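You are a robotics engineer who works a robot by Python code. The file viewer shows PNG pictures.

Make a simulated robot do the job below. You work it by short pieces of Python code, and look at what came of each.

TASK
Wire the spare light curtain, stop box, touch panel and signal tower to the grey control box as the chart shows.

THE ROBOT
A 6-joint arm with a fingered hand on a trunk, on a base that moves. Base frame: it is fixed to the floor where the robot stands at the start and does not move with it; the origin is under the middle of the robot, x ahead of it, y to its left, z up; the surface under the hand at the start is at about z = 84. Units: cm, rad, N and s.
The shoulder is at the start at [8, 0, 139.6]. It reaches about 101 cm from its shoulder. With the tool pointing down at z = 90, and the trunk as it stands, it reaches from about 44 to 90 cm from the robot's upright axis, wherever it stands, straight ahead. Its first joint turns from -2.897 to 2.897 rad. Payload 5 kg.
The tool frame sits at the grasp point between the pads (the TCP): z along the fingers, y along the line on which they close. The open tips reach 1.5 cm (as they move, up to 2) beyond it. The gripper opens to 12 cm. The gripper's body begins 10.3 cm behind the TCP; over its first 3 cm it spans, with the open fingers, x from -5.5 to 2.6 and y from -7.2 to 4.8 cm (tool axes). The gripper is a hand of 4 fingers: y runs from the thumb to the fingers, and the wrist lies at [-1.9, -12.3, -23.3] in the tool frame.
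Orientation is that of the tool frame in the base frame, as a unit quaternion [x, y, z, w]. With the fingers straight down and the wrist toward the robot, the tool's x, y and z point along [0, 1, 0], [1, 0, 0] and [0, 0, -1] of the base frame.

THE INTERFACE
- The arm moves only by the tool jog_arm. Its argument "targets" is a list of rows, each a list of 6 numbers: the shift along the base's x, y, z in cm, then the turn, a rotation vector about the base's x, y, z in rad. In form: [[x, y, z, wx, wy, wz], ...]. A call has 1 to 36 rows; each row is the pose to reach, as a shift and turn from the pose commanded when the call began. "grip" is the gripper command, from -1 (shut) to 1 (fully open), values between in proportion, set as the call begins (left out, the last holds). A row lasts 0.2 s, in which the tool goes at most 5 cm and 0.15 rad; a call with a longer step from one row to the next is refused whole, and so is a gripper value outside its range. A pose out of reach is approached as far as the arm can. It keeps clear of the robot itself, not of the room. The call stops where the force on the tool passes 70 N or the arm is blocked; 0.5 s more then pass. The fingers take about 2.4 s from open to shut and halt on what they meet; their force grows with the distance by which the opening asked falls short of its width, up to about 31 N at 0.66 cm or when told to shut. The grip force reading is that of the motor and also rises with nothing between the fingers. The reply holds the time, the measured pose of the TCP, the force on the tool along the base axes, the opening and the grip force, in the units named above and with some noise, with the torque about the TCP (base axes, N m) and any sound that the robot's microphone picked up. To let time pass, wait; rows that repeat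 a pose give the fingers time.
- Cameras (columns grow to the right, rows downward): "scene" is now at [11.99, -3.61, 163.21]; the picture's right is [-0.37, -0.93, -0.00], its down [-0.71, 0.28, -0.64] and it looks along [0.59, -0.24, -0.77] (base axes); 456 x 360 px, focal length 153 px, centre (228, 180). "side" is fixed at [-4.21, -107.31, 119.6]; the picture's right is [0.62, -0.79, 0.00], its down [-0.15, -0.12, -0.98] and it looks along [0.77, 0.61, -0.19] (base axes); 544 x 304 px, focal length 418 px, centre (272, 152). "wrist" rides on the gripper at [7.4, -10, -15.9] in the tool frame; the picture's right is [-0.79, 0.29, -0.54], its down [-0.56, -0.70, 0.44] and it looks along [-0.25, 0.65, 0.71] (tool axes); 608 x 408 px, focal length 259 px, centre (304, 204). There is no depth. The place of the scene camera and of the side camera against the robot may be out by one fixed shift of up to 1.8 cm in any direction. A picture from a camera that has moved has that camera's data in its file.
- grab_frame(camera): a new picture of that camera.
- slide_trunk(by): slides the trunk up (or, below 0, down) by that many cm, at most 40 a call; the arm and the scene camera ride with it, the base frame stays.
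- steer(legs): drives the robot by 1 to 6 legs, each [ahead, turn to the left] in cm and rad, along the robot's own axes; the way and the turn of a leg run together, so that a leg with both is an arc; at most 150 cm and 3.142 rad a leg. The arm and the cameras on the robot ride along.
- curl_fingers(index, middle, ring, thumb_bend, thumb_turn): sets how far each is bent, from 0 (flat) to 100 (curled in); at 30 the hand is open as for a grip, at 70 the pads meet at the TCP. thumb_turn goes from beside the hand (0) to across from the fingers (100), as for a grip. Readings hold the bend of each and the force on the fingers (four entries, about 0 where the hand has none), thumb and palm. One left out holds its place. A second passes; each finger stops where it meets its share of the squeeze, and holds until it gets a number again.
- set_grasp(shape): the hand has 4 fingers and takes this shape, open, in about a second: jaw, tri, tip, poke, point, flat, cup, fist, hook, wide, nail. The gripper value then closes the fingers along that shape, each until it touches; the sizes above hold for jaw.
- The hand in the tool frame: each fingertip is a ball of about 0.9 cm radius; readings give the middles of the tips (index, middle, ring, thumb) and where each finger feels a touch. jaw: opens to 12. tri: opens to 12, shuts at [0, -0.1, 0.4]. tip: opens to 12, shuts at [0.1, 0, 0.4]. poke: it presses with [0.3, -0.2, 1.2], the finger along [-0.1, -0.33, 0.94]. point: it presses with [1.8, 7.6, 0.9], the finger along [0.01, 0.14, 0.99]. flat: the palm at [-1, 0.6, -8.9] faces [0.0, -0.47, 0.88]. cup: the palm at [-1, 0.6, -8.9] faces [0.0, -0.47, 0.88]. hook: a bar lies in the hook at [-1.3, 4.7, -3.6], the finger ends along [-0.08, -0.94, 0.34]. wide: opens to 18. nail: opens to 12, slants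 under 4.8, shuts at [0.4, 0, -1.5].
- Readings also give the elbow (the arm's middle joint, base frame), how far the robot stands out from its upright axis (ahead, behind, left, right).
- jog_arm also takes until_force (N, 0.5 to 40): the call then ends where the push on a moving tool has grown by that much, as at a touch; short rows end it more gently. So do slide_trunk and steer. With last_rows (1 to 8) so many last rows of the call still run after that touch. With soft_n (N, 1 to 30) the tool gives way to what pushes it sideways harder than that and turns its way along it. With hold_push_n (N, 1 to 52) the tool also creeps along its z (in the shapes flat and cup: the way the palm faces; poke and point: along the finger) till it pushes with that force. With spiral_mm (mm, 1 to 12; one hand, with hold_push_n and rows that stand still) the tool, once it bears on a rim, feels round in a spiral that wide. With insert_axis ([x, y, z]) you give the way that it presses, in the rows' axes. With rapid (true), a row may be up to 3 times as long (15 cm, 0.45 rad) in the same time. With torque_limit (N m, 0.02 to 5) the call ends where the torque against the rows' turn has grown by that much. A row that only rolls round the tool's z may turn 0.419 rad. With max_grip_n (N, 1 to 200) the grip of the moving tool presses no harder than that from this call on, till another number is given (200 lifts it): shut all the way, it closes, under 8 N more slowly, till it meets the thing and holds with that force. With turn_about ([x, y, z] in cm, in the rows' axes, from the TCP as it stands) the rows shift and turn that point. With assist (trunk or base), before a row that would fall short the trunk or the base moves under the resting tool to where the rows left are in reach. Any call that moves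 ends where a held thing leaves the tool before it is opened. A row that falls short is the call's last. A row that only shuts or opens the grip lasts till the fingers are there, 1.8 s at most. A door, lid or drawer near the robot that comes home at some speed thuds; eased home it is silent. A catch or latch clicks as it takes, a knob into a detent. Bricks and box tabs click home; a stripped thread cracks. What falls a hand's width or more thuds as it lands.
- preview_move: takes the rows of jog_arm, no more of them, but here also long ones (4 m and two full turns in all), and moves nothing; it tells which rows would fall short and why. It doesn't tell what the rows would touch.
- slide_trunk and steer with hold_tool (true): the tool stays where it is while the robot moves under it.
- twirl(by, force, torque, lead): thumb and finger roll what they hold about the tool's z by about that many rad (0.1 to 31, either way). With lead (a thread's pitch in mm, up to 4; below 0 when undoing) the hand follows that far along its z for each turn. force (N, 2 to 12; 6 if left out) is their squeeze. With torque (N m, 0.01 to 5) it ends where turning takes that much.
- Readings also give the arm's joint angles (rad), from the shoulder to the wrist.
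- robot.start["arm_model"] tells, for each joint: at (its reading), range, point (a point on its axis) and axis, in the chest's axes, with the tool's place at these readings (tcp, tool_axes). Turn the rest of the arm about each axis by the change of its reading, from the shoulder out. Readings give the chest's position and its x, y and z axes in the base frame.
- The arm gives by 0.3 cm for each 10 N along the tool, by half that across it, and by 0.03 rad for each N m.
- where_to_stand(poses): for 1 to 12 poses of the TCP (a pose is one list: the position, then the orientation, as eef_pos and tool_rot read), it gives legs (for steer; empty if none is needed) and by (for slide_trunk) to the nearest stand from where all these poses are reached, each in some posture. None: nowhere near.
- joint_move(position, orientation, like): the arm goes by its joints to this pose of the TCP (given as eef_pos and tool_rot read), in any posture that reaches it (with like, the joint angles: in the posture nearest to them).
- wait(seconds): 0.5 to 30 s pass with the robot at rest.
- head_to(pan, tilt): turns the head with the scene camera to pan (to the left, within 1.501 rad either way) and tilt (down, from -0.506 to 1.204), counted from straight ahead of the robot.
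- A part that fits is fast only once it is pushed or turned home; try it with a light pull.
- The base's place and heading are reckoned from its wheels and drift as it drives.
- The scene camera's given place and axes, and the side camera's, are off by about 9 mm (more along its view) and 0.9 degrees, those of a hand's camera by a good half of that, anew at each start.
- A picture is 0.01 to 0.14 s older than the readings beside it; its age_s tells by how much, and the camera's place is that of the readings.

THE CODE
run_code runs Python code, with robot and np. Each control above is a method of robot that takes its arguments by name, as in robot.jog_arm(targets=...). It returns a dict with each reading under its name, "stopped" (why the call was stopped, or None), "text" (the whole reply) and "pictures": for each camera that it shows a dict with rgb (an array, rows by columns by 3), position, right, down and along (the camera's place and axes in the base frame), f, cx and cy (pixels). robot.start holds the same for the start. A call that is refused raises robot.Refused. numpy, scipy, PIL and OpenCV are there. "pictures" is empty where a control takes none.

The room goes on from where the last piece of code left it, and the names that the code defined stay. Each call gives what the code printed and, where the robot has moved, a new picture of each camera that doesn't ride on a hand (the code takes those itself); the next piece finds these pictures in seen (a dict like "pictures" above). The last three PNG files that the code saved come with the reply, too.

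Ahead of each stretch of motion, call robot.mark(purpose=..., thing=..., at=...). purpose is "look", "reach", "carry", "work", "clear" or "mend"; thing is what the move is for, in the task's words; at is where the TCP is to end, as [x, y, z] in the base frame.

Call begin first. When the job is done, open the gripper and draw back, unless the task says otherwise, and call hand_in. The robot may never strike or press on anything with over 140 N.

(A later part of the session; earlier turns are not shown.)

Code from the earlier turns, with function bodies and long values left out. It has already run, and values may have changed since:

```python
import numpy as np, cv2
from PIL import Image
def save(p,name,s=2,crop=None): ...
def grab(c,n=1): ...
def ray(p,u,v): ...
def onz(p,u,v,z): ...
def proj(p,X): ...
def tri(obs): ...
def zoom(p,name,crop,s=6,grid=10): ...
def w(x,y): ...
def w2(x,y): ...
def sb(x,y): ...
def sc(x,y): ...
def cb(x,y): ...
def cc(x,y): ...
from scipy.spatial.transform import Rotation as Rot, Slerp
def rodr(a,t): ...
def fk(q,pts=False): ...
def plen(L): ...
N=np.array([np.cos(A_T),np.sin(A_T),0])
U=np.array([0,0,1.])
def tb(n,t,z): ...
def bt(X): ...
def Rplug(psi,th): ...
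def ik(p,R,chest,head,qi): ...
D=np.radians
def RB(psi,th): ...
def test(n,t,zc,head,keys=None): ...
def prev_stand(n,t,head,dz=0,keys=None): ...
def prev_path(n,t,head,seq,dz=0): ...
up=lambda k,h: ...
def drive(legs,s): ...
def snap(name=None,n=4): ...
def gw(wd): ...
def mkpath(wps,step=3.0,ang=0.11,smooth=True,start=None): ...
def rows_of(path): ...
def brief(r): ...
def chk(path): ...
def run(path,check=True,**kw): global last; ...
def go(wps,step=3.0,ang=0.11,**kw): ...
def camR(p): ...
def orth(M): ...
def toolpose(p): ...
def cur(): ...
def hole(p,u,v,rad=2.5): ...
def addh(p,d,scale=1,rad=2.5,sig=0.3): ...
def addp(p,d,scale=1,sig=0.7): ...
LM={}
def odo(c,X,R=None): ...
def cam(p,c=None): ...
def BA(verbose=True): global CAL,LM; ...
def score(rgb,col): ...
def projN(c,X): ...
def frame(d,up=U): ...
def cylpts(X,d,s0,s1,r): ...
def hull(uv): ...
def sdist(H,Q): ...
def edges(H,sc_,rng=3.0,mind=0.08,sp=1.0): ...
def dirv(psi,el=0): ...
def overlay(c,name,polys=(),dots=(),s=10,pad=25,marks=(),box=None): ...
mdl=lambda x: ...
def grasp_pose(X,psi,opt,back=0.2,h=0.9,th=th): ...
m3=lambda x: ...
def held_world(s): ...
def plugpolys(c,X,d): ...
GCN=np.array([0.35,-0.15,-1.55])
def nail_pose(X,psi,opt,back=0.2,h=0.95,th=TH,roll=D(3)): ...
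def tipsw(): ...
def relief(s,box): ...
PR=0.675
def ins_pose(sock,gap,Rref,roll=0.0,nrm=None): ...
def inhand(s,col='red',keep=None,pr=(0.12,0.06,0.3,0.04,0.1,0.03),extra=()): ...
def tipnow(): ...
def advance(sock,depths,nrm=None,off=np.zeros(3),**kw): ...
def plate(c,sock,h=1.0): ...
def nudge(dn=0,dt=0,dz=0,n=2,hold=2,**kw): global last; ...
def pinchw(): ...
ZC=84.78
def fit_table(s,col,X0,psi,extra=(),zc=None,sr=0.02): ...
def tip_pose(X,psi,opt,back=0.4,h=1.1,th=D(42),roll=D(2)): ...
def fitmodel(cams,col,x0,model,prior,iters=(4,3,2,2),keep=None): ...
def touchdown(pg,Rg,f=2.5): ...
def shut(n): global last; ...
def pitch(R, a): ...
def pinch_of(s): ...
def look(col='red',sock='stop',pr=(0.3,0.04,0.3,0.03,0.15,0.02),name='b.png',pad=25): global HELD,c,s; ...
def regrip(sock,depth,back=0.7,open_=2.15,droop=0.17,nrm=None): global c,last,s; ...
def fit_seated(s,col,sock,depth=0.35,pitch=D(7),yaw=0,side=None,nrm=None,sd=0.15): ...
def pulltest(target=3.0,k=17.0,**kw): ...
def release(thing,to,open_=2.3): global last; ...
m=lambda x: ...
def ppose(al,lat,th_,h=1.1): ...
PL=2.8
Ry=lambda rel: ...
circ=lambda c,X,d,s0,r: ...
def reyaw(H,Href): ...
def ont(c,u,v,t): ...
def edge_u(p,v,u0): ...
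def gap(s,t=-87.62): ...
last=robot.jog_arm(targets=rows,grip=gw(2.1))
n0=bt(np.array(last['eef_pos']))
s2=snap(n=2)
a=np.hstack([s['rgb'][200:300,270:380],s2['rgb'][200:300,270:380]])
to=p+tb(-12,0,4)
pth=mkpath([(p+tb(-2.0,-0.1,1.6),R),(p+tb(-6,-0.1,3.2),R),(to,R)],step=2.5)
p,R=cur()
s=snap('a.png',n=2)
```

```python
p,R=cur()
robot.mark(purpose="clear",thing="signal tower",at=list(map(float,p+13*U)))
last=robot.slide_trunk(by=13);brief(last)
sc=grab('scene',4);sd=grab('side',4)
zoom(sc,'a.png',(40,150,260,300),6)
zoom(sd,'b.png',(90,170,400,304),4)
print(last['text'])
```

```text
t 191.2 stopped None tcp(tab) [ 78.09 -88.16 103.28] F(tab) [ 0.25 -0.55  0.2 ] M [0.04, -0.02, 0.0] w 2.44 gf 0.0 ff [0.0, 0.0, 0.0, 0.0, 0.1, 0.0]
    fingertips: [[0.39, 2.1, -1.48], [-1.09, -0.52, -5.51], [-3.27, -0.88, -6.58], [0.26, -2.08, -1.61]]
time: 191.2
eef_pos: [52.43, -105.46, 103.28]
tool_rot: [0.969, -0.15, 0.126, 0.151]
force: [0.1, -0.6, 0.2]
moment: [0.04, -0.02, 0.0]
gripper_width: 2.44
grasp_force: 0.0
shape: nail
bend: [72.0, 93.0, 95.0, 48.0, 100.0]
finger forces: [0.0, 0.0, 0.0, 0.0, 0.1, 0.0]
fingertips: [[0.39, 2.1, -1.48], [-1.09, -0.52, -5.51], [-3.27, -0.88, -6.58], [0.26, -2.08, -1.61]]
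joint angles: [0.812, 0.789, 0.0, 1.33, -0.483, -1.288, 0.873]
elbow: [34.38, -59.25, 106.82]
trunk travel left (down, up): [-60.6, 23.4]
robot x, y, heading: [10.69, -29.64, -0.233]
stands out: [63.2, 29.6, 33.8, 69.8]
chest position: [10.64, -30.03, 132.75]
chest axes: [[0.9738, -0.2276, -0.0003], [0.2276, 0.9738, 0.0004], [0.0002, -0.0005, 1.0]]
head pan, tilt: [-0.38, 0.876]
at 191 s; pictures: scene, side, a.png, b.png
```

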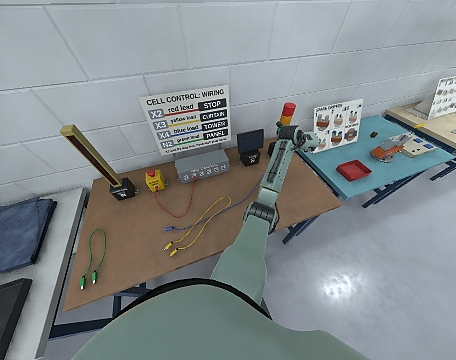

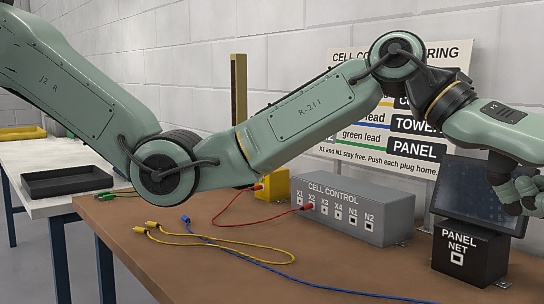

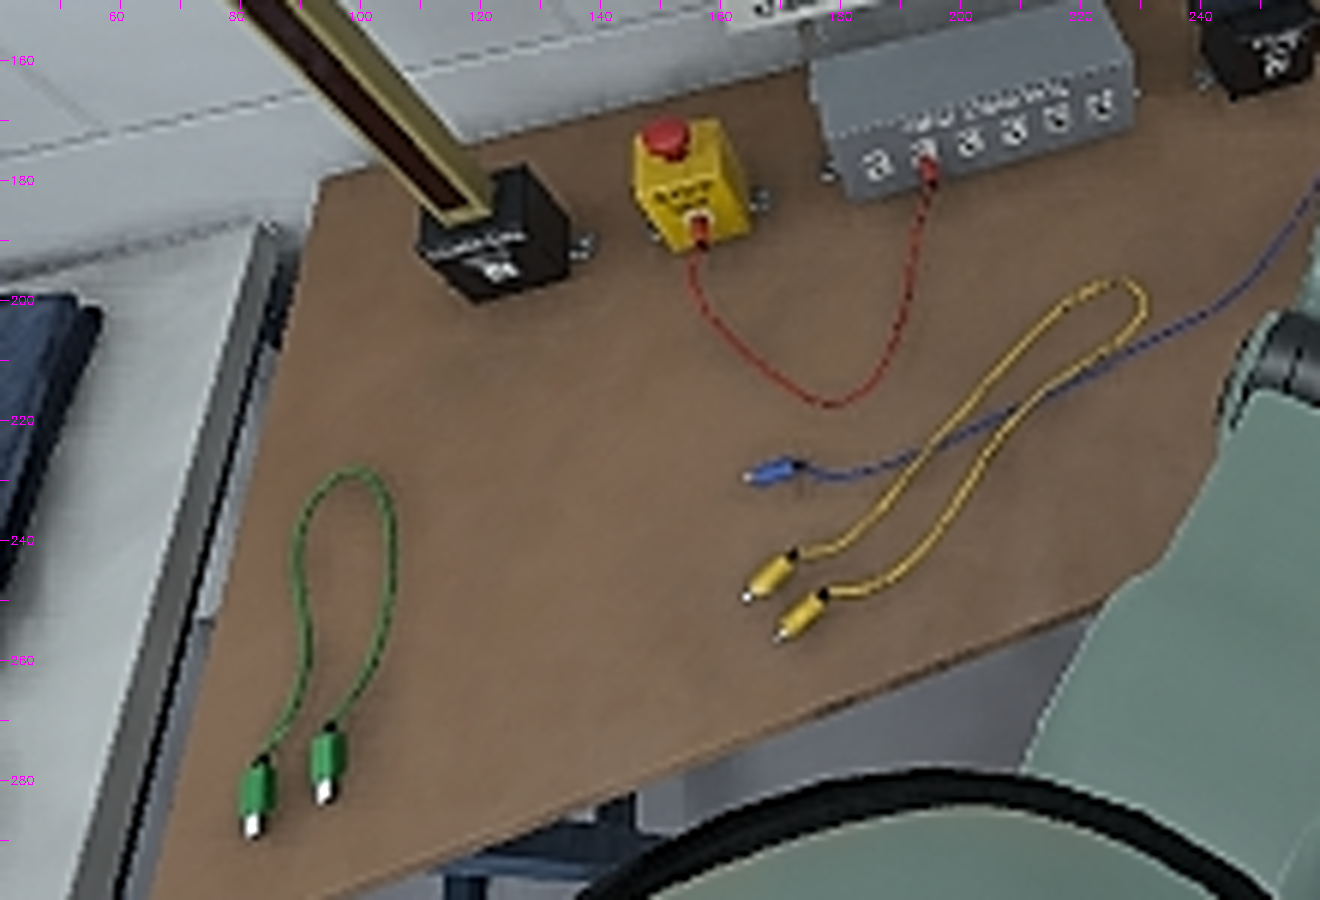

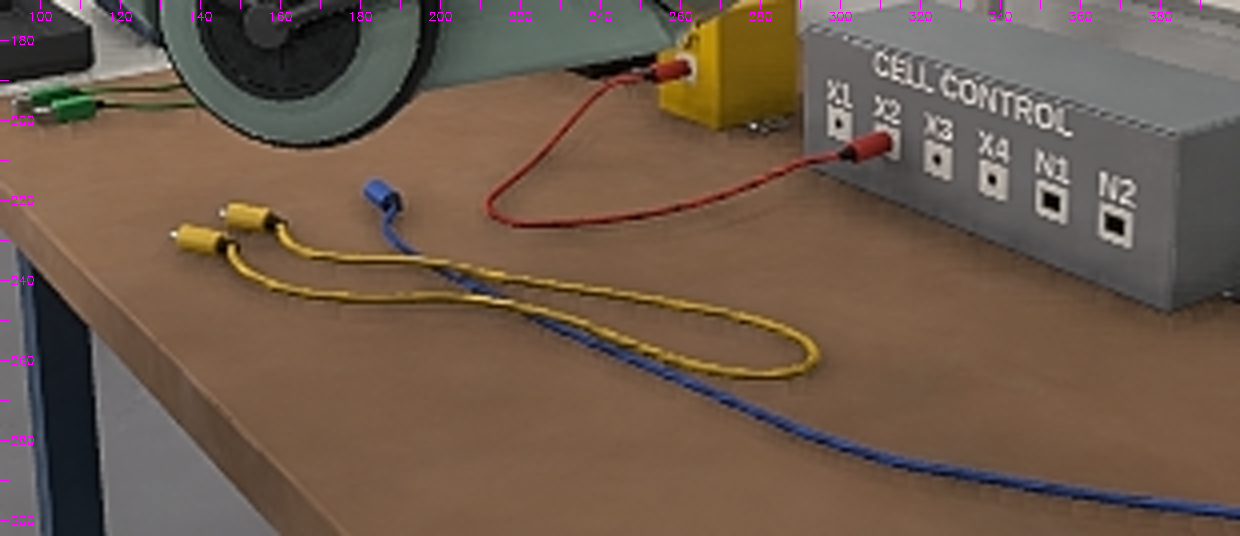

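```python
cs=cam(sd);cc=cam(sc)
for nm,uv,uv2 in [('yB',(90+198/4,170+239/4),(40+801/6,150+614/6)),('yA',(90+247/4,170+217/4),(40+770/6,150+574/6)),('bB',(90+380/4,170+194/4),(40+773/6,150+470/6))]:
    print(nm,bt(onz(cs,*uv,ZC)),bt(onz(cc,*uv2,ZC)))
for nm,a,b in [('yB',(824,595),(780,636)),('yA',(793,554),(747,597)),('bB',(798,465),(748,476))]:
    d=onz(cc,40+b[0]/6,150+b[1]/6,ZC)-onz(cc,40+a[0]/6,150+a[1]/6,ZC);print(nm,np.degrees(np.arctan2(d[1],d[0])),np.linalg.norm(d))
Xy=tb(54.9,-13.65,ZC);psi=D(103)
pg,Rg=nail_pose(Xy,psi,'A',back=0.4,h=1.1,th=D(25),roll=D(2.5))
p,R=cur()
pth=mkpath([(tb(66,-50,101),Slerp([0,1],Rot.from_matrix([R,Rg]))(0.55).as_matrix()),(pg+11*U+tb(1,-6,0),Rg),(pg+4.5*U,Rg)],step=4.2,ang=0.12)
print(len(pth),chk(pth));print(chk([(pg,Rg)]))
print(GCN,bt(pg))
q=np.array(last['joint angles']);ch=np.array(last['chest position'])
for pp,RR in pth[::3]+[(pg,Rg)]:
    q,e,pts=ik(pp,RR,ch,-0.233,q);print(np.round(q,2),'%.2f'%e,bt(pts[3]),bt(pts[5]))
```

```text
yB [ 54.84 -13.5   84.78] [ 57.32 -12.52  84.78]
yA [ 58.41 -11.72  84.78] [ 60.98 -10.67  84.78]
bB [ 66.49 -12.7   84.78] [ 69.18 -11.74  84.78]
yB 102.32735091658428 3.806847904530587
yA 104.10067120835818 4.0952284083829245
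bB 68.42313771501931 3.9264701307869547
25 would fall short: row 18, 19 (row 18: joint 5 at its end (1 is at the shoulder); short by 1.0 cm and 0.035 rad; another posture of the arm reaches the last pose; with assist the robot looks for a place from which the rows are in reach)
would fall short: row 1 (row 1: the arm would meet the robot's body; short by 9.8 cm and 0.262 rad; the last pose is in reach with the trunk moved by -5.0 cm; with assist the robot looks for a place from which the rows are in reach)
[ 0.35 -0.15 -1.55] [ 55.12 -13.6   83.66]
[ 0.81  0.73  0.    1.46 -0.41 -1.33  0.78] 0.00 [ 47.37 -47.03 104.92] [ 68.72 -68.16 121.28]
[ 0.83  0.57  0.    1.77 -0.19 -1.45  0.53] 0.00 [ 43.71 -44.04 100.6 ] [ 62.65 -63.46 121.43]
[ 0.85  0.44  0.    2.02  0.05 -1.6   0.33] 0.00 [ 40.21 -41.18  97.53] [ 56.79 -59.06 121.52]
[ 0.87  0.32  0.    2.23  0.32 -1.76  0.16] 0.00 [ 37.07 -38.31  95.36] [ 51.76 -54.84 121.46]
[ 0.86  0.21  0.    2.38  0.57 -1.91  0.05] 0.00 [ 34.4  -35.09  93.78] [ 48.57 -50.65 120.74]
[ 0.79  0.09  0.    2.46  0.76 -2.   -0.06] 0.00 [ 31.51 -31.06  92.55] [ 47.64 -46.22 118.63]
[ 0.63 -0.03  0.    2.5   0.86 -2.01 -0.15] 0.31 [ 28.21 -27.42  91.95] [ 48.18 -41.12 116.11]
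[ 0.42 -0.11  0.    2.48  0.88 -1.99 -0.21] 0.00 [ 25.66 -25.78  91.87] [ 50.02 -35.82 113.68]
[ 0.21 -0.27  0.    2.42  0.73 -1.71 -0.26] 0.00 [ 18.89 -24.67  92.52] [ 48.97 -30.05 107.9 ]
[ 0.21 -0.32  0.    2.32  0.72 -1.59 -0.36] 0.00 [ 16.91 -24.32  92.94] [ 48.97 -30.05 103.4 ]
at 191 s; pictures: scene, side
```

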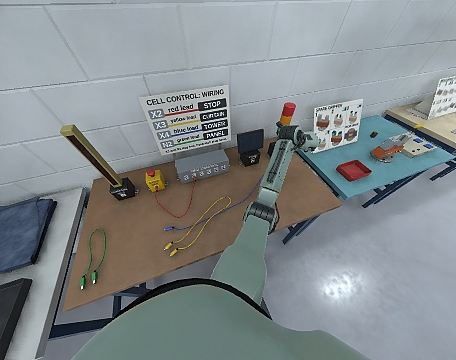

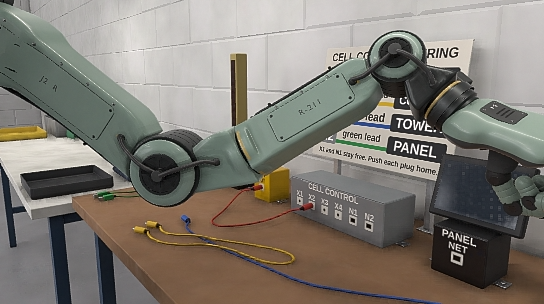

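```python
p,R=cur()
sl=Slerp([0,1],Rot.from_matrix([R,Rg]))
for w1,w2 in [(tb(69,-48,97),pg+8*U+tb(4,-5,0)),(tb(70,-48,96),pg+7*U+tb(3,-4,0))]:
    pth=mkpath([(w1,sl(0.5).as_matrix()),(w2,sl(0.97).as_matrix()),(pg+4*U,Rg)],step=4.2,ang=0.12)
    print(len(pth),chk(pth));print('  ',chk(pth+[(pg+2*U,Rg),(pg,Rg),(pg-0.5*U,Rg)]))
```

```text
25 every row is in reach
   would fall short: row 26, 27, 28 (row 26: the arm would meet the robot's body; short by 1.6 cm and 0.0 rad; the last pose is in reach with the trunk moved by -5.0 cm; with assist the robot looks for a place from which the rows are in reach)
24 every row is in reach
   would fall short: row 25, 26, 27 (row 25: the arm would meet the robot's body; short by 1.7 cm and 0.0 rad; the last pose is in reach with the trunk moved by -5.0 cm; with assist the robot looks for a place from which the rows are in reach)
at 191 s; pictures: scene, side
```

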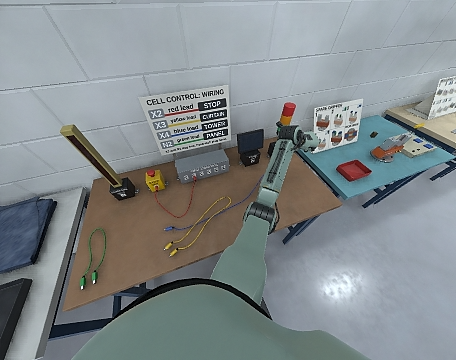

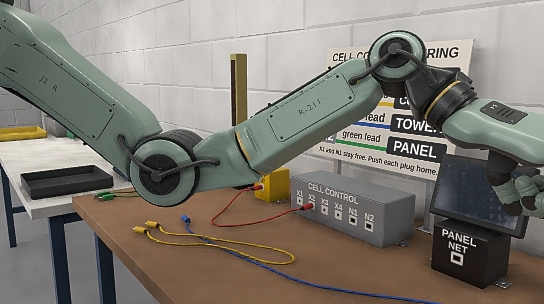

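```python
p,R=cur()
pth=mkpath([(tb(69,-48,99),sl(0.5).as_matrix()),(pg+10.5*U+tb(4,-5,0),sl(0.97).as_matrix()),(pg+9*U,Rg)],step=4.2,ang=0.12)
t1=chk(pth);t2=chk(pth+[(pg+7*U,Rg),(pg+5*U,Rg),(pg+4.4*U,Rg)]);print(len(pth),t1,'|',t2)
if 'every' in t1 and 'every' in t2:
    robot.mark(purpose="reach",thing="yellow lead, first plug",at=list(map(float,pg)))
    run(pth,grip=gw(2.4))
    s0=snap(n=3)
    last=robot.slide_trunk(by=-5);brief(last)
    s=snap('a.png',n=3);c=cam(s)
    x,H,E=fit_table(s,'yel',Xy,psi)
    x0_,H0,E0=fit_table(s0,'yel',Xy,psi)
    overlay(c,'b.png',[H],[E],pad=50)
    print(last['joint angles'],last['elbow'],last['chest position'])
```

```text
24 every row is in reach | every row is in reach
t 196.9 stopped None tcp(tab) [ 55.3  -13.62  92.57] F(tab) [ 0.07  0.12 -0.1 ] M [0.0, -0.02, -0.04] w 2.44 gf 0.1 ff [0.1, 0.0, 0.1, 0.0, 0.0, 0.0]
    fingertips: [[0.39, 2.1, -1.48], [-1.09, -0.52, -5.51], [-3.27, -0.88, -6.58], [0.19, -2.28, -1.56]]
    joints allow a turn about the tool's z of: [0.175, -0.698]
t 198.1 stopped None tcp(tab) [ 55.24 -13.48  87.47] F(tab) [ 0.03 -0.1  -0.3 ] M [0.02, 0.04, 0.01] w 2.44 gf 0.1 ff [0.0, 0.0, 0.1, 0.0, 0.0, 0.0]
    fingertips: [[0.39, 2.1, -1.48], [-1.09, -0.52, -5.51], [-3.27, -0.88, -6.58], [0.19, -2.28, -1.56]]
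yel [ 54.91 -13.86  84.78] psi 99.5 dr 0.026 res 0.27 38
yel [ 54.81 -13.78  84.78] psi 103.3 dr 0.023 res 0.20 41
[0.204, -0.199, 0.0, 2.52, 0.742, -1.833, -0.134] [14.66, -29.82, 87.21] [10.64, -29.98, 127.67]
at 198 s; pictures: scene, side, a.png, b.png
```

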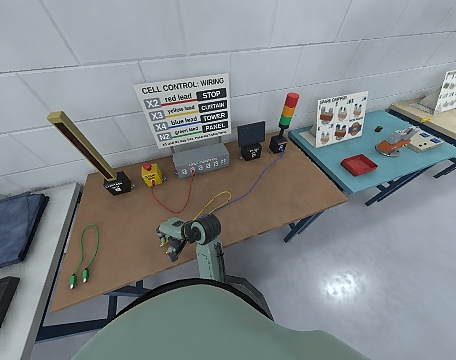

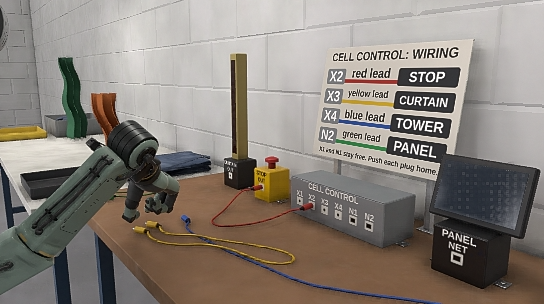

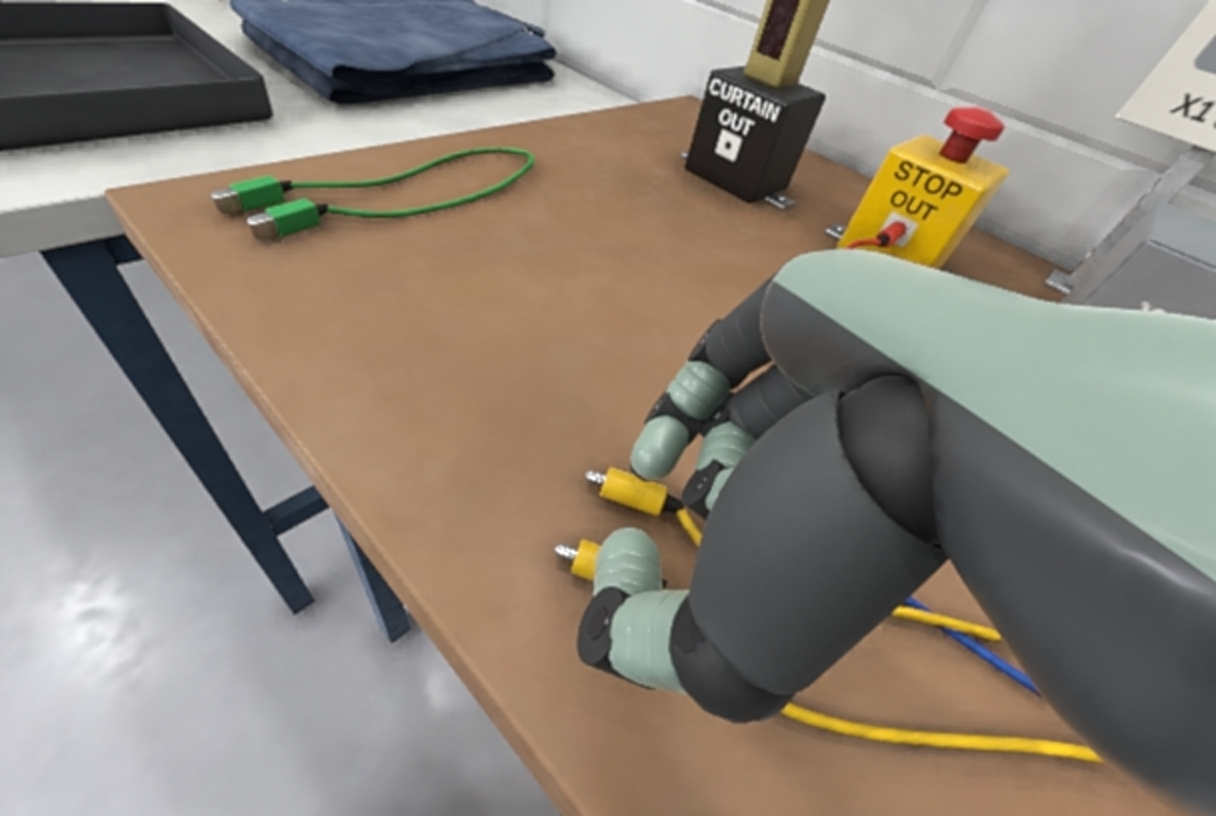

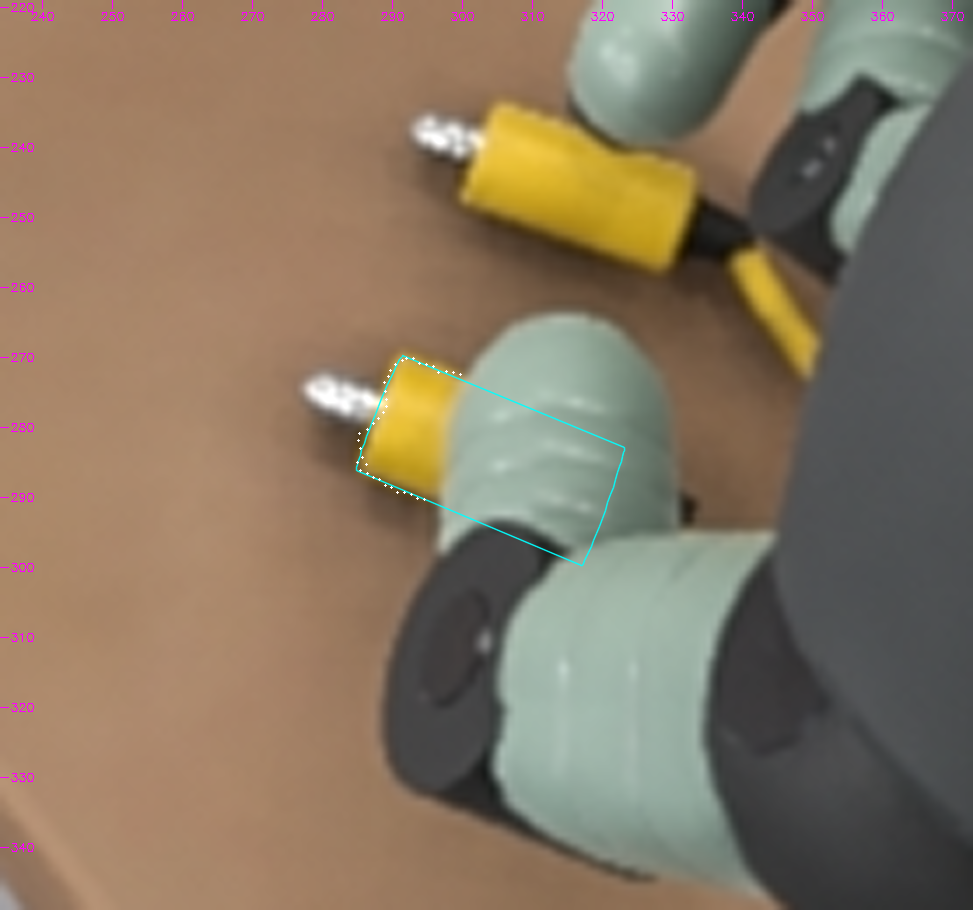

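```python
xa,Ha,Ea=fit_table(s,'yel',tb(58.4,-11.8,ZC),D(103));xa0,_,_=fit_table(s0,'yel',tb(58.4,-11.8,ZC),D(103))
SY=[s0,s]
Xy=tb(54.83,-13.82,ZC);psi=D(103)
pg,Rg=nail_pose(Xy,psi,'A',back=0.4,h=1.1,th=D(25),roll=D(2.5))
print(chk([(pg+2*U,Rg),(pg,Rg),(pg-0.5*U,Rg)]))
robot.mark(purpose="reach",thing="yellow lead, first plug",at=list(map(float,pg)))
touchdown(pg,Rg,f=3)
s=snap(n=2);c=cam(s)
x,H,E=fit_table(s,'yel',Xy,psi);overlay(c,'b.png',[H],[E],pad=50)
d=dirv(x[3]);_,a_,_=frame(d);e=pinch_of(s)-x[:3];print('pinch rel plug (ax,left,up)',e@d,e@a_,e[2])
```

```text
yel [ 58.5  -12.05  84.78] psi 103.4 dr 0.059 res 0.37 93
yel [ 58.35 -11.96  84.78] psi 101.3 dr 0.011 res 0.19 32
every row is in reach
t 200.4 stopped stopped in row 4: the force on the tool changed by as much as was asked; the commanded pose now lies on the row's line, as far along as the tool got tcp(tab) [ 55.07 -13.82  84.15] F(tab) [0.55 0.25 1.1 ] M [0.0, -0.07, -0.05] w 2.35 gf 0.1 ff [1.7, 0.0, 0.1, 0.0, 0.0, 0.0]
    fingertips: [[0.42, 2.07, -1.37], [-1.09, -0.52, -5.51], [-3.27, -0.88, -6.58], [0.19, -2.28, -1.56]]
    touch: [[-0.26, 4.07, -1.35], -, -, -]
    joints allow a turn about the tool's z of: [0.524, -0.698]
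    stopped in row 4: the force on the tool changed by as much as was asked; the commanded pose now lies on the row's line, as far along as the tool got
err [-0.09  0.03  0.74] [array([ 56.82, -12.96,  85.91]), array([ 53.13, -15.29,  85.78])]
yel [ 54.99 -13.8   84.78] psi 110.0 dr 0.015 res 0.64 114
pinch rel plug (ax,left,up) -0.2542434213707054 0.20452669581546615 1.0656413697497271
at 200 s; pictures: scene, side, b.png
```

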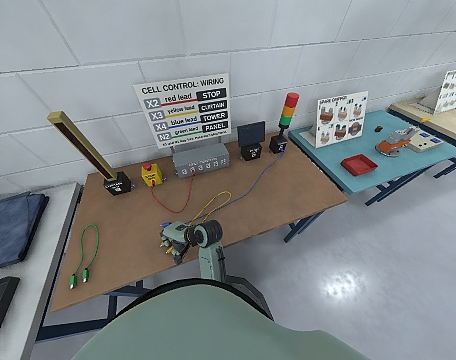

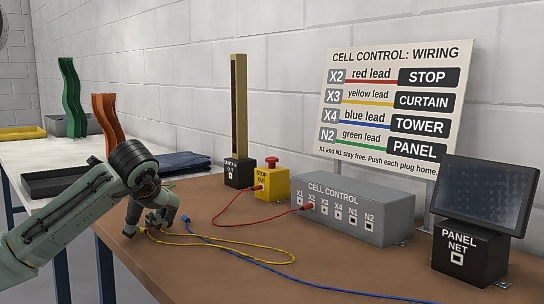

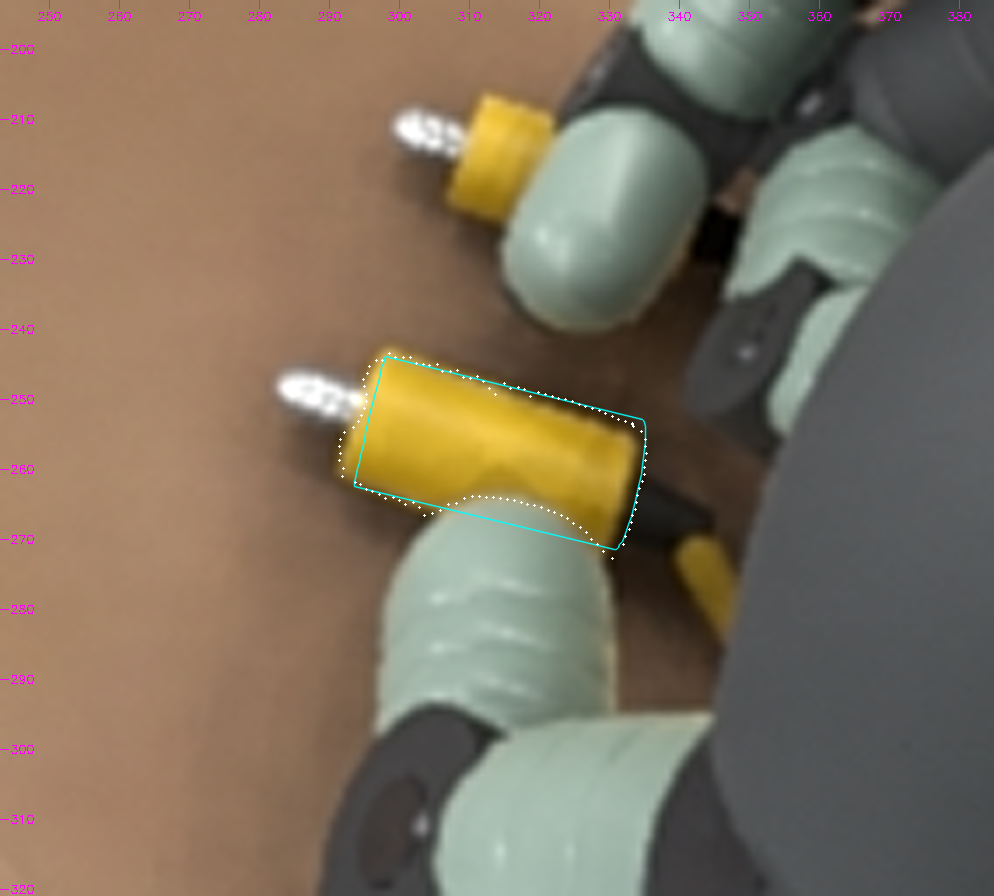

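```python
p,R=cur()
_,a_,_=frame(dirv(D(103)))
pg2=pg+1.3*a_
path=[(p+0.45*a_-0.03*U,Rg),(p+0.9*a_-0.2*U,Rg),(pg2+0.3*U,Rg),(pg2+0.1*U,Rg),(pg2-0.05*U,Rg),(pg2-0.2*U,Rg),(pg2-0.35*U,Rg)]
print(chk(path))
robot.mark(purpose="reach",thing="yellow lead, first plug",at=list(map(float,pg2)))
run(path,until_force=3);print('err',bt(cur()[0]-pg2),tipsw())
s=snap(n=2);c=cam(s)
x,H,E=fit_table(s,'yel',Xy+0.7*a_,psi);overlay(c,'b.png',[H],[E],pad=50)
d=dirv(x[3]);_,a2,_=frame(d);e=pinch_of(s)-x[:3];print('pinch rel plug (ax,left,up)',e@d,e@a2,e[2])
```

```text
would fall short: row 3, 4, 5, 6, 7 (row 3: the arm would meet the robot's body; short by 0.4 cm and 0.0 rad; the last pose is in reach with the trunk moved by -5.0 cm; with assist the robot looks for a place from which the rows are in reach)
PREVIEW would fall short: row 3, 4, 5, 6, 7 (row 3: the arm would meet the robot's body; short by 0.4 cm and 0.0 rad; the last pose is in reach with the trunk moved by -5.0 cm; with assist the robot looks for a place from which the rows are in reach)
Traceback (most recent call last):
  File "code93", line 7, in <module>
    run(path,until_force=3);print('err',bt(cur()[0]-pg2),tipsw())
    ~~~^^^^^^^^^^^^^^^^^^^^
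  File "code12", line 40, in run
    if 'every row' not in t: print('PREVIEW',t);raise RuntimeError('preview')
                                                ^^^^^^^^^^^^^^^^^^^^^^^^^^^^^
RuntimeError: preview
at 200 s; pictures: scene, side
```

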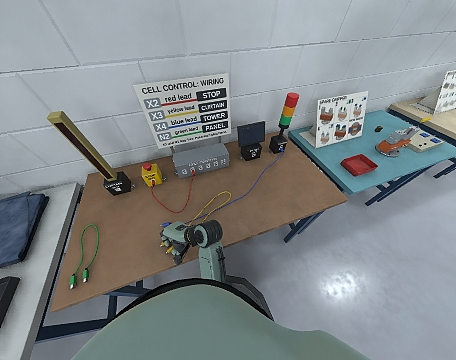

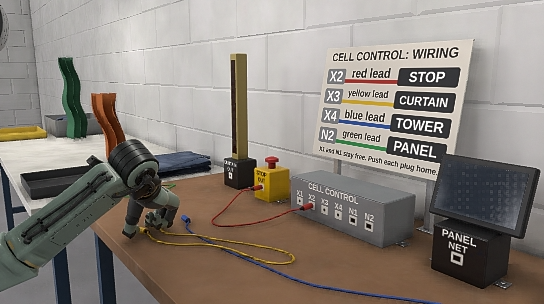

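```python
p,R=cur()
pg2,Rg2=nail_pose(Xy+1.3*a_+0.05*dirv(psi),D(108),'A',back=0.4,h=1.1,th=D(26),roll=D(2.5))
sl=Slerp([0,1],Rot.from_matrix([R,Rg2]))
path=[(p+0.45*a_-0.03*U,sl(0.4).as_matrix()),(p+0.9*a_-0.2*U,sl(0.8).as_matrix())]+[(pg2+h*U,Rg2) for h in (0.3,0.1,-0.05,-0.2,-0.35)]
print(chk(path))
robot.mark(purpose="reach",thing="yellow lead, first plug",at=list(map(float,pg2)))
run(path,until_force=3);print('err',bt(cur()[0]-pg2),tipsw())
s=snap(n=2);c=cam(s)
x,H,E=fit_table(s,'yel',Xy+0.7*a_,psi);overlay(c,'b.png',[H],[E],pad=50)
d=dirv(x[3]);_,a2,_=frame(d);e=pinch_of(s)-x[:3];print('pinch rel plug (ax,left,up)',e@d,e@a2,e[2])
```

```text
every row is in reach
t 202.2 stopped stopped in row 6: the force on the tool changed by as much as was asked; the commanded pose now lies on the row's line, as far along as the tool got tcp(tab) [ 53.82 -14.3   83.67] F(tab) [0.04 0.22 0.7 ] M [-0.04, 0.02, -0.02] w 2.49 gf 0.1 ff [0.0, 0.0, 0.0, 0.0, 0.8, 0.0]
    fingertips: [[0.38, 2.11, -1.5], [-1.09, -0.52, -5.51], [-3.27, -0.88, -6.58], [0.33, -2.17, -1.63]]
    touch: [-, -, -, [-0.28, -2.51, -0.7]]
    joints allow a turn about the tool's z of: [0.175, -0.524]
    stopped in row 6: the force on the tool changed by as much as was asked; the commanded pose now lies on the row's line, as far along as the tool got
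err [ 0.07 -0.03  0.07] [array([ 55.82, -13.48,  85.34]), array([ 52.28, -15.89,  85.25])]
yel [ 54.45 -14.14  84.78] psi 106.2 dr 0.065 res 0.39 118
pinch rel plug (ax,left,up) -0.2626907064441716 0.6312934850617691 0.5120640869218818
at 202 s; pictures: scene, side, b.png
```

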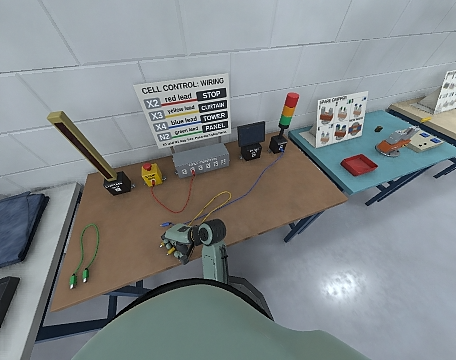

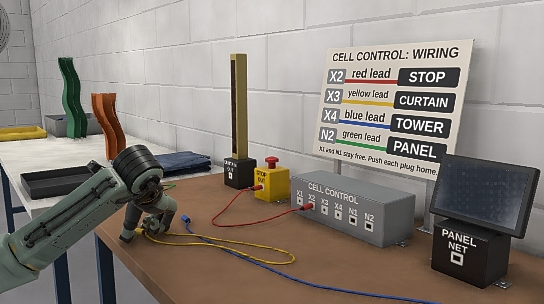

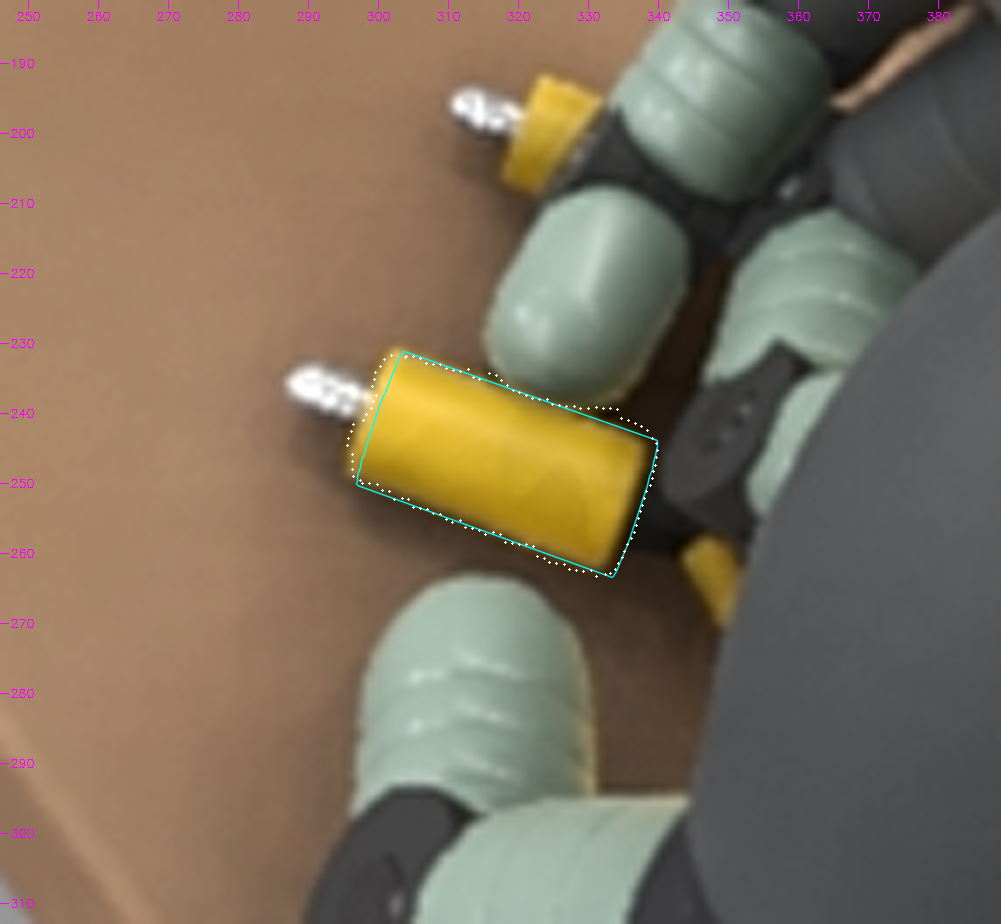

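```python
shut(6)
s=snap(n=2);c=cam(s)
x,H,E=fit_table(s,'yel',x[:3]+0.55*a_,x[3],sr=0.05);overlay(c,'b.png',[H],[E],pad=50)
d=dirv(x[3]);_,a2,_=frame(d);e=pinch_of(s)-x[:3];print('pinch rel plug (ax,left,up)',e@d,e@a2,e[2])
HELD={'c':s['R'].T@(x[:3]-s['tcp']),'d':s['R'].T@d};H0=dict(HELD);print(HELD)
pi,Ri=ins_pose(LM['X3'],1.2,cur()[1],roll=D(-25));print(Ri[:,1]@U,bt(pi))
pi,Ri=ins_pose(LM['X3'],1.2,cur()[1],roll=D(25));print(Ri[:,1]@U,bt(pi))
```

```text
t 203.7 stopped None tcp(tab) [ 53.83 -14.29  83.64] F(tab) [ 0.14  0.25 -0.4 ] M [0.0, 0.02, -0.01] w 0.73 gf 6.1 ff [3.9, 0.1, 0.1, 0.0, 3.9, 0.0]
    mean force: [-0.09, -0.1, 0.29]
    fingertips: [[0.5, 1.08, -1.42], [-1.14, -0.38, -6.14], [-3.22, -0.75, -7.12], [0.28, -1.63, -1.7]]
    touch: [[0.4, 0.43, -1.32], -, -, [0.17, -0.89, -1.4]]
    joints allow a turn about the tool's z of: [0.175, -0.524]
[array([ 54.88, -13.91,  85.25]), array([ 52.77, -15.65,  85.29])]
yel [ 53.79 -14.46  84.78] psi 115.5 dr 0.003 res 0.50 90
pinch rel plug (ax,left,up) -0.2659861662933106 0.1743469195298855 0.4875890055850647
{'c': array([ 0.43, -0.16, -0.99]), 'd': array([ 0.89, -0.14,  0.43])}
0.45909330577209445 [ 88.2  -36.25  87.25]
-0.37750886584616944 [ 88.2  -35.34  87.07]
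at 204 s; pictures: scene, side, b.png
```

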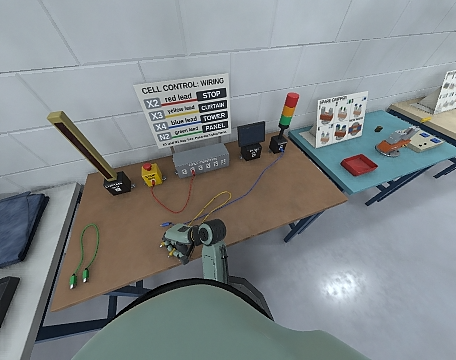

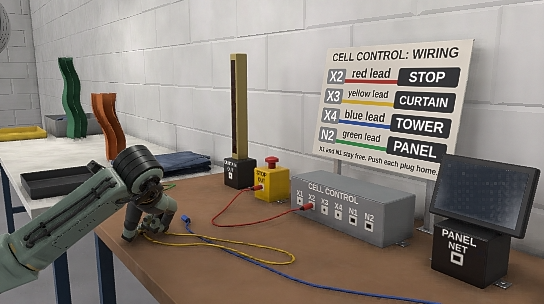

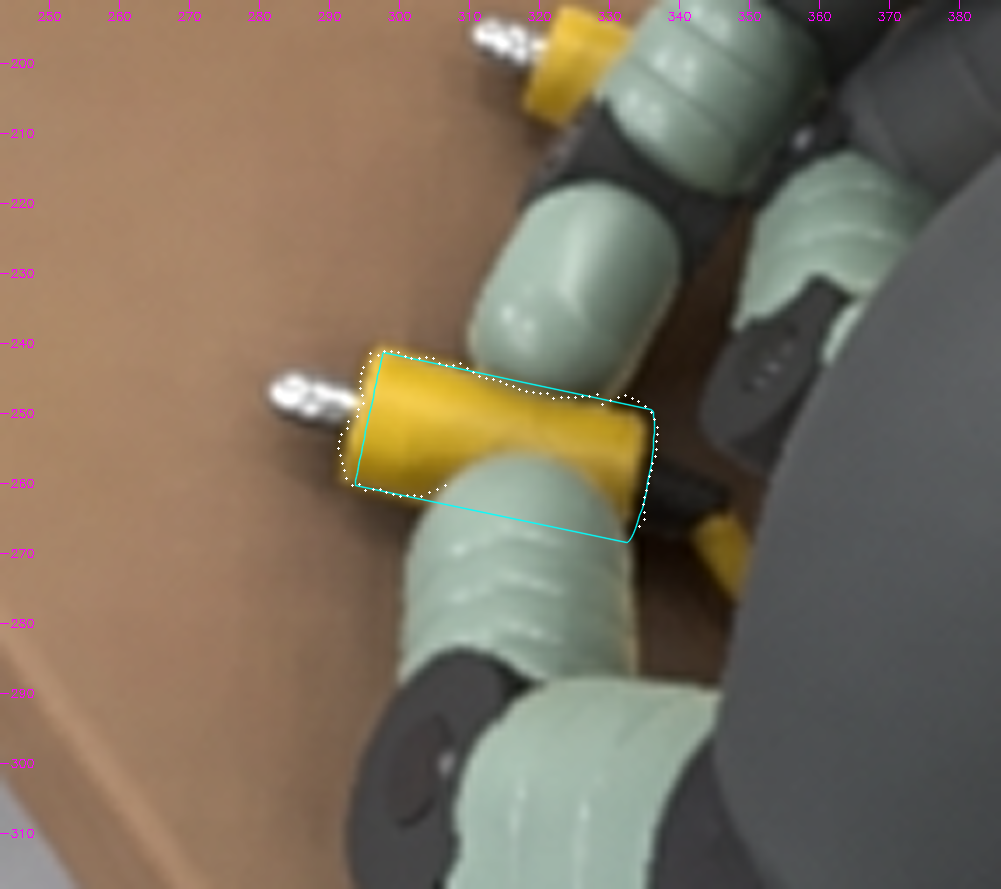

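```python
zoom(s,'a.png',(272,225,360,285),14,grid=5)
for zc in (84.78,84.95):
    a=onz(c,281.5,246.5,zc);b=onz(c,346.5,267,zc);print(bt(a),bt(b),np.linalg.norm(a-b),np.degrees(np.arctan2(*(a-b)[[1,0]])))
```

```text
[ 52.26 -12.54  84.78] [ 54.96 -16.51  84.78] 4.806180780252012 109.05868779908171
[ 52.18 -12.62  84.95] [ 54.85 -16.55  84.95] 4.753883774307637 109.0586877990818
at 204 s; pictures: a.png
```

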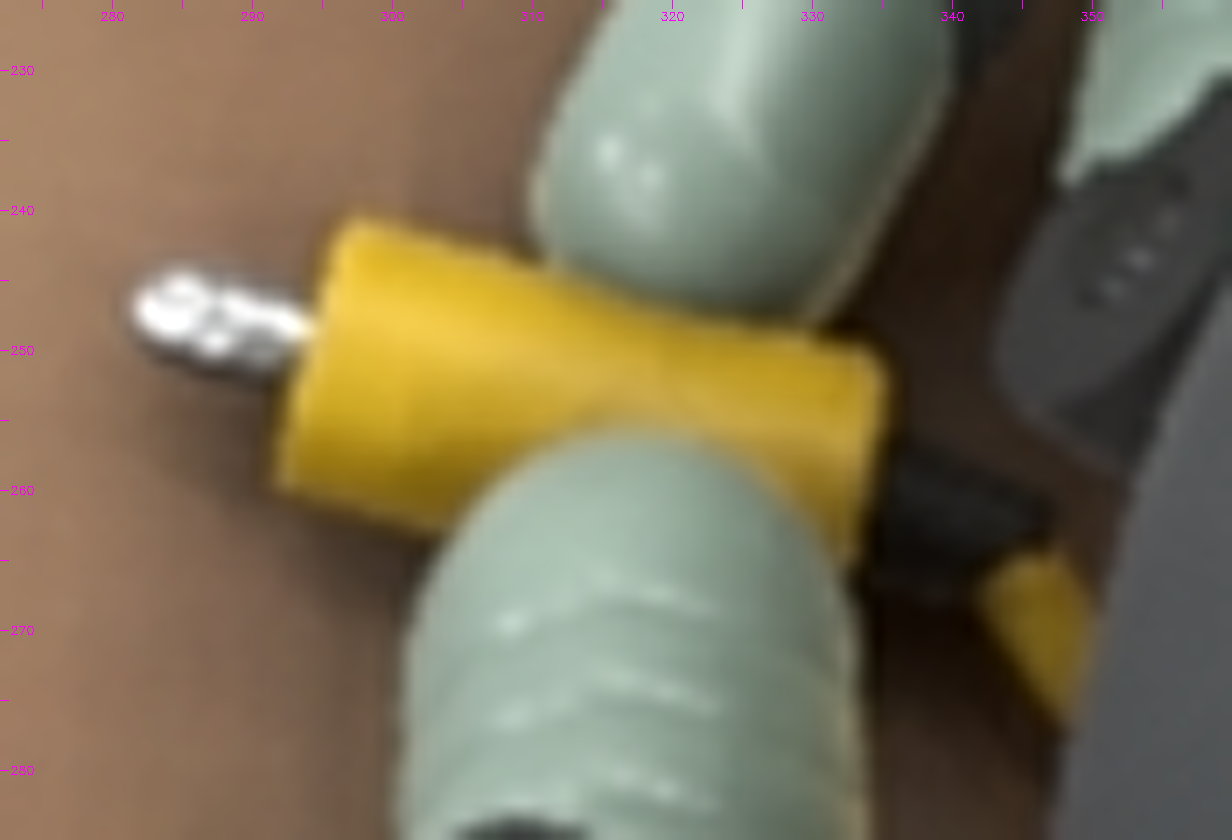

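```python
def score(rgb,col):
    r_,g_,b_=[rgb[...,i].astype(float) for i in range(3)];sm=r_+g_+b_+30
    return {'red':(r_-g_)/sm,'yel':(g_-b_)/300,'blue':(b_-r_)/sm,'grn':(g_-r_)/sm}[col]
def nofinger(c,rad=3):
    r_,g_,b_=[c['rgb'][...,i].astype(float) for i in range(3)]
    m=((g_-r_>6)&(g_-b_<30)&(g_-b_>-2)&(g_>60)).astype(np.uint8)
    m=cv2.morphologyEx(m,cv2.MORPH_OPEN,np.ones((3,3),np.uint8));m=cv2.dilate(m,np.ones((2*rad+1,2*rad+1),np.uint8))
    return lambda E,i:m[np.clip(E[:,1].astype(int),0,m.shape[0]-1),np.clip(E[:,0].astype(int),0,m.shape[1]-1)]==0
m=lambda x:cylpts(x[:3],dirv(x[3]),-PL/2,PL/2,PR+x[4])
x,Es,e=fitmodel([c],'yel',x,m,lambda y:np.array([(y[2]-84.82)/0.02,y[4]/0.02]),iters=(3,2,2),keep=nofinger(c,2))
print(bt(x[:3]),np.degrees(x[3]),x[4],e)
d=dirv(x[3]);overlay(c,'b.png',plugpolys(c,x[:3],d),Es,pad=25,s=12)
_,a2,_=frame(d);e=pinch_of(s)-x[:3];print('pinch rel plug (ax,left,up)',e@d,e@a2,e[2])
HELD={'c':s['R'].T@(x[:3]-s['tcp']),'d':s['R'].T@d};H0=dict(HELD);print(HELD)
p,R=cur()
pi,Ri=ins_pose(LM['X3'],1.3,R,roll=D(25))
sl=Slerp([0,1],Rot.from_matrix([R,Ri]))
wps=[(p+2.5*U+tb(0.2,0,0),R),(p+7*U+tb(4,-4,0),sl(0.06).as_matrix()),(tb(70,-33,93),sl(0.55).as_matrix()),(pi+tb(-7,-1,2.5),sl(0.97).as_matrix()),(pi+tb(-2,0,0.2),Ri),(pi,Ri)]
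pth=mkpath(wps,step=3,ang=0.12);print(len(pth),chk(pth))
print(chk(pth[-1:]+[(pi+2.5*N,Ri)]))
q=np.array(last['joint angles']);ch=np.array(last['chest position'])
for pp,RR in pth[::3]+[(pi+2.5*N,Ri)]:
    q,e,pts=ik(pp,RR,ch,-0.233,q);print(np.round(q,2),'%.2f'%e,bt(pts[3]),bt(pts[5]),'cam',bt(pp+RR@np.array([7.4,-10,-15.9])))
```

```text
[ 53.64 -14.44  84.83] 111.8139001123087 -0.000575987129372508 0.1669669672799623
pinch rel plug (ax,left,up) -0.3790657621512774 0.05711578068406184 0.4438049139336897
{'c': array([ 0.54, -0.27, -0.99]), 'd': array([ 0.9 , -0.07,  0.44])}
28 every row is in reach
every row is in reach
[ 0.27 -0.21  0.    2.45  0.82 -1.86 -0.27] 0.00 [ 21.41 -24.76  87.07] [ 49.67 -31.74 105.03] cam [ 45.38 -20.64 102.6 ]
[ 0.35 -0.08  0.    2.47  0.86 -1.97 -0.11] 0.00 [ 26.6  -26.08  86.79] [ 51.21 -34.35 109.06] cam [ 48.02 -22.84 106.84]
[ 0.44 -0.02  0.    2.47  0.82 -1.96  0.05] 0.00 [ 28.85 -27.1   86.9 ] [ 51.57 -36.85 110.53] cam [ 51.02 -24.86 108.71]
[ 0.49  0.02  0.    2.45  0.7  -1.93  0.25] 0.00 [ 30.3  -27.97  87.06] [ 51.89 -38.56 111.38] cam [ 54.83 -26.87 109.88]
[ 0.49  0.08  0.    2.43  0.52 -1.91  0.5 ] 0.00 [ 32.58 -29.16  87.44] [ 53.27 -39.52 112.62] cam [ 59.75 -29.35 111.18]
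[ 0.44  0.15  0.    2.37  0.29 -1.91  0.76] 0.00 [ 35.21 -29.83  88.01] [ 56.16 -38.84 113.51] cam [ 65.54 -31.32 111.8 ]
[ 0.31  0.21  0.    2.28  0.03 -1.91  1.05] 0.00 [ 37.69 -29.3   88.62] [ 60.49 -35.96 113.23] cam [ 71.64 -31.71 110.99]
[ 0.23  0.29  0.    2.15 -0.16 -1.94  1.32] 0.00 [ 40.97 -28.85  89.71] [ 65.53 -33.69 113.03] cam [ 77.28 -32.71 110.13]
[ 0.17  0.37  0.    1.97 -0.27 -1.95  1.53] 0.00 [ 44.34 -28.4   91.18] [ 71.05 -32.03 112.24] cam [ 82.61 -33.42 108.79]
[ 0.13  0.47  0.    1.76 -0.29 -1.86  1.63] 0.00 [ 47.74 -28.06  93.06] [ 76.97 -30.96 110.57] cam [ 88.43 -32.86 107.01]
[ 0.12  0.52  0.    1.66 -0.29 -1.82  1.65] 0.00 [ 49.54 -28.13  94.26] [ 79.47 -30.96 110.57] cam [ 90.93 -32.86 107.01]
at 204 s; pictures: scene, side, b.png
```

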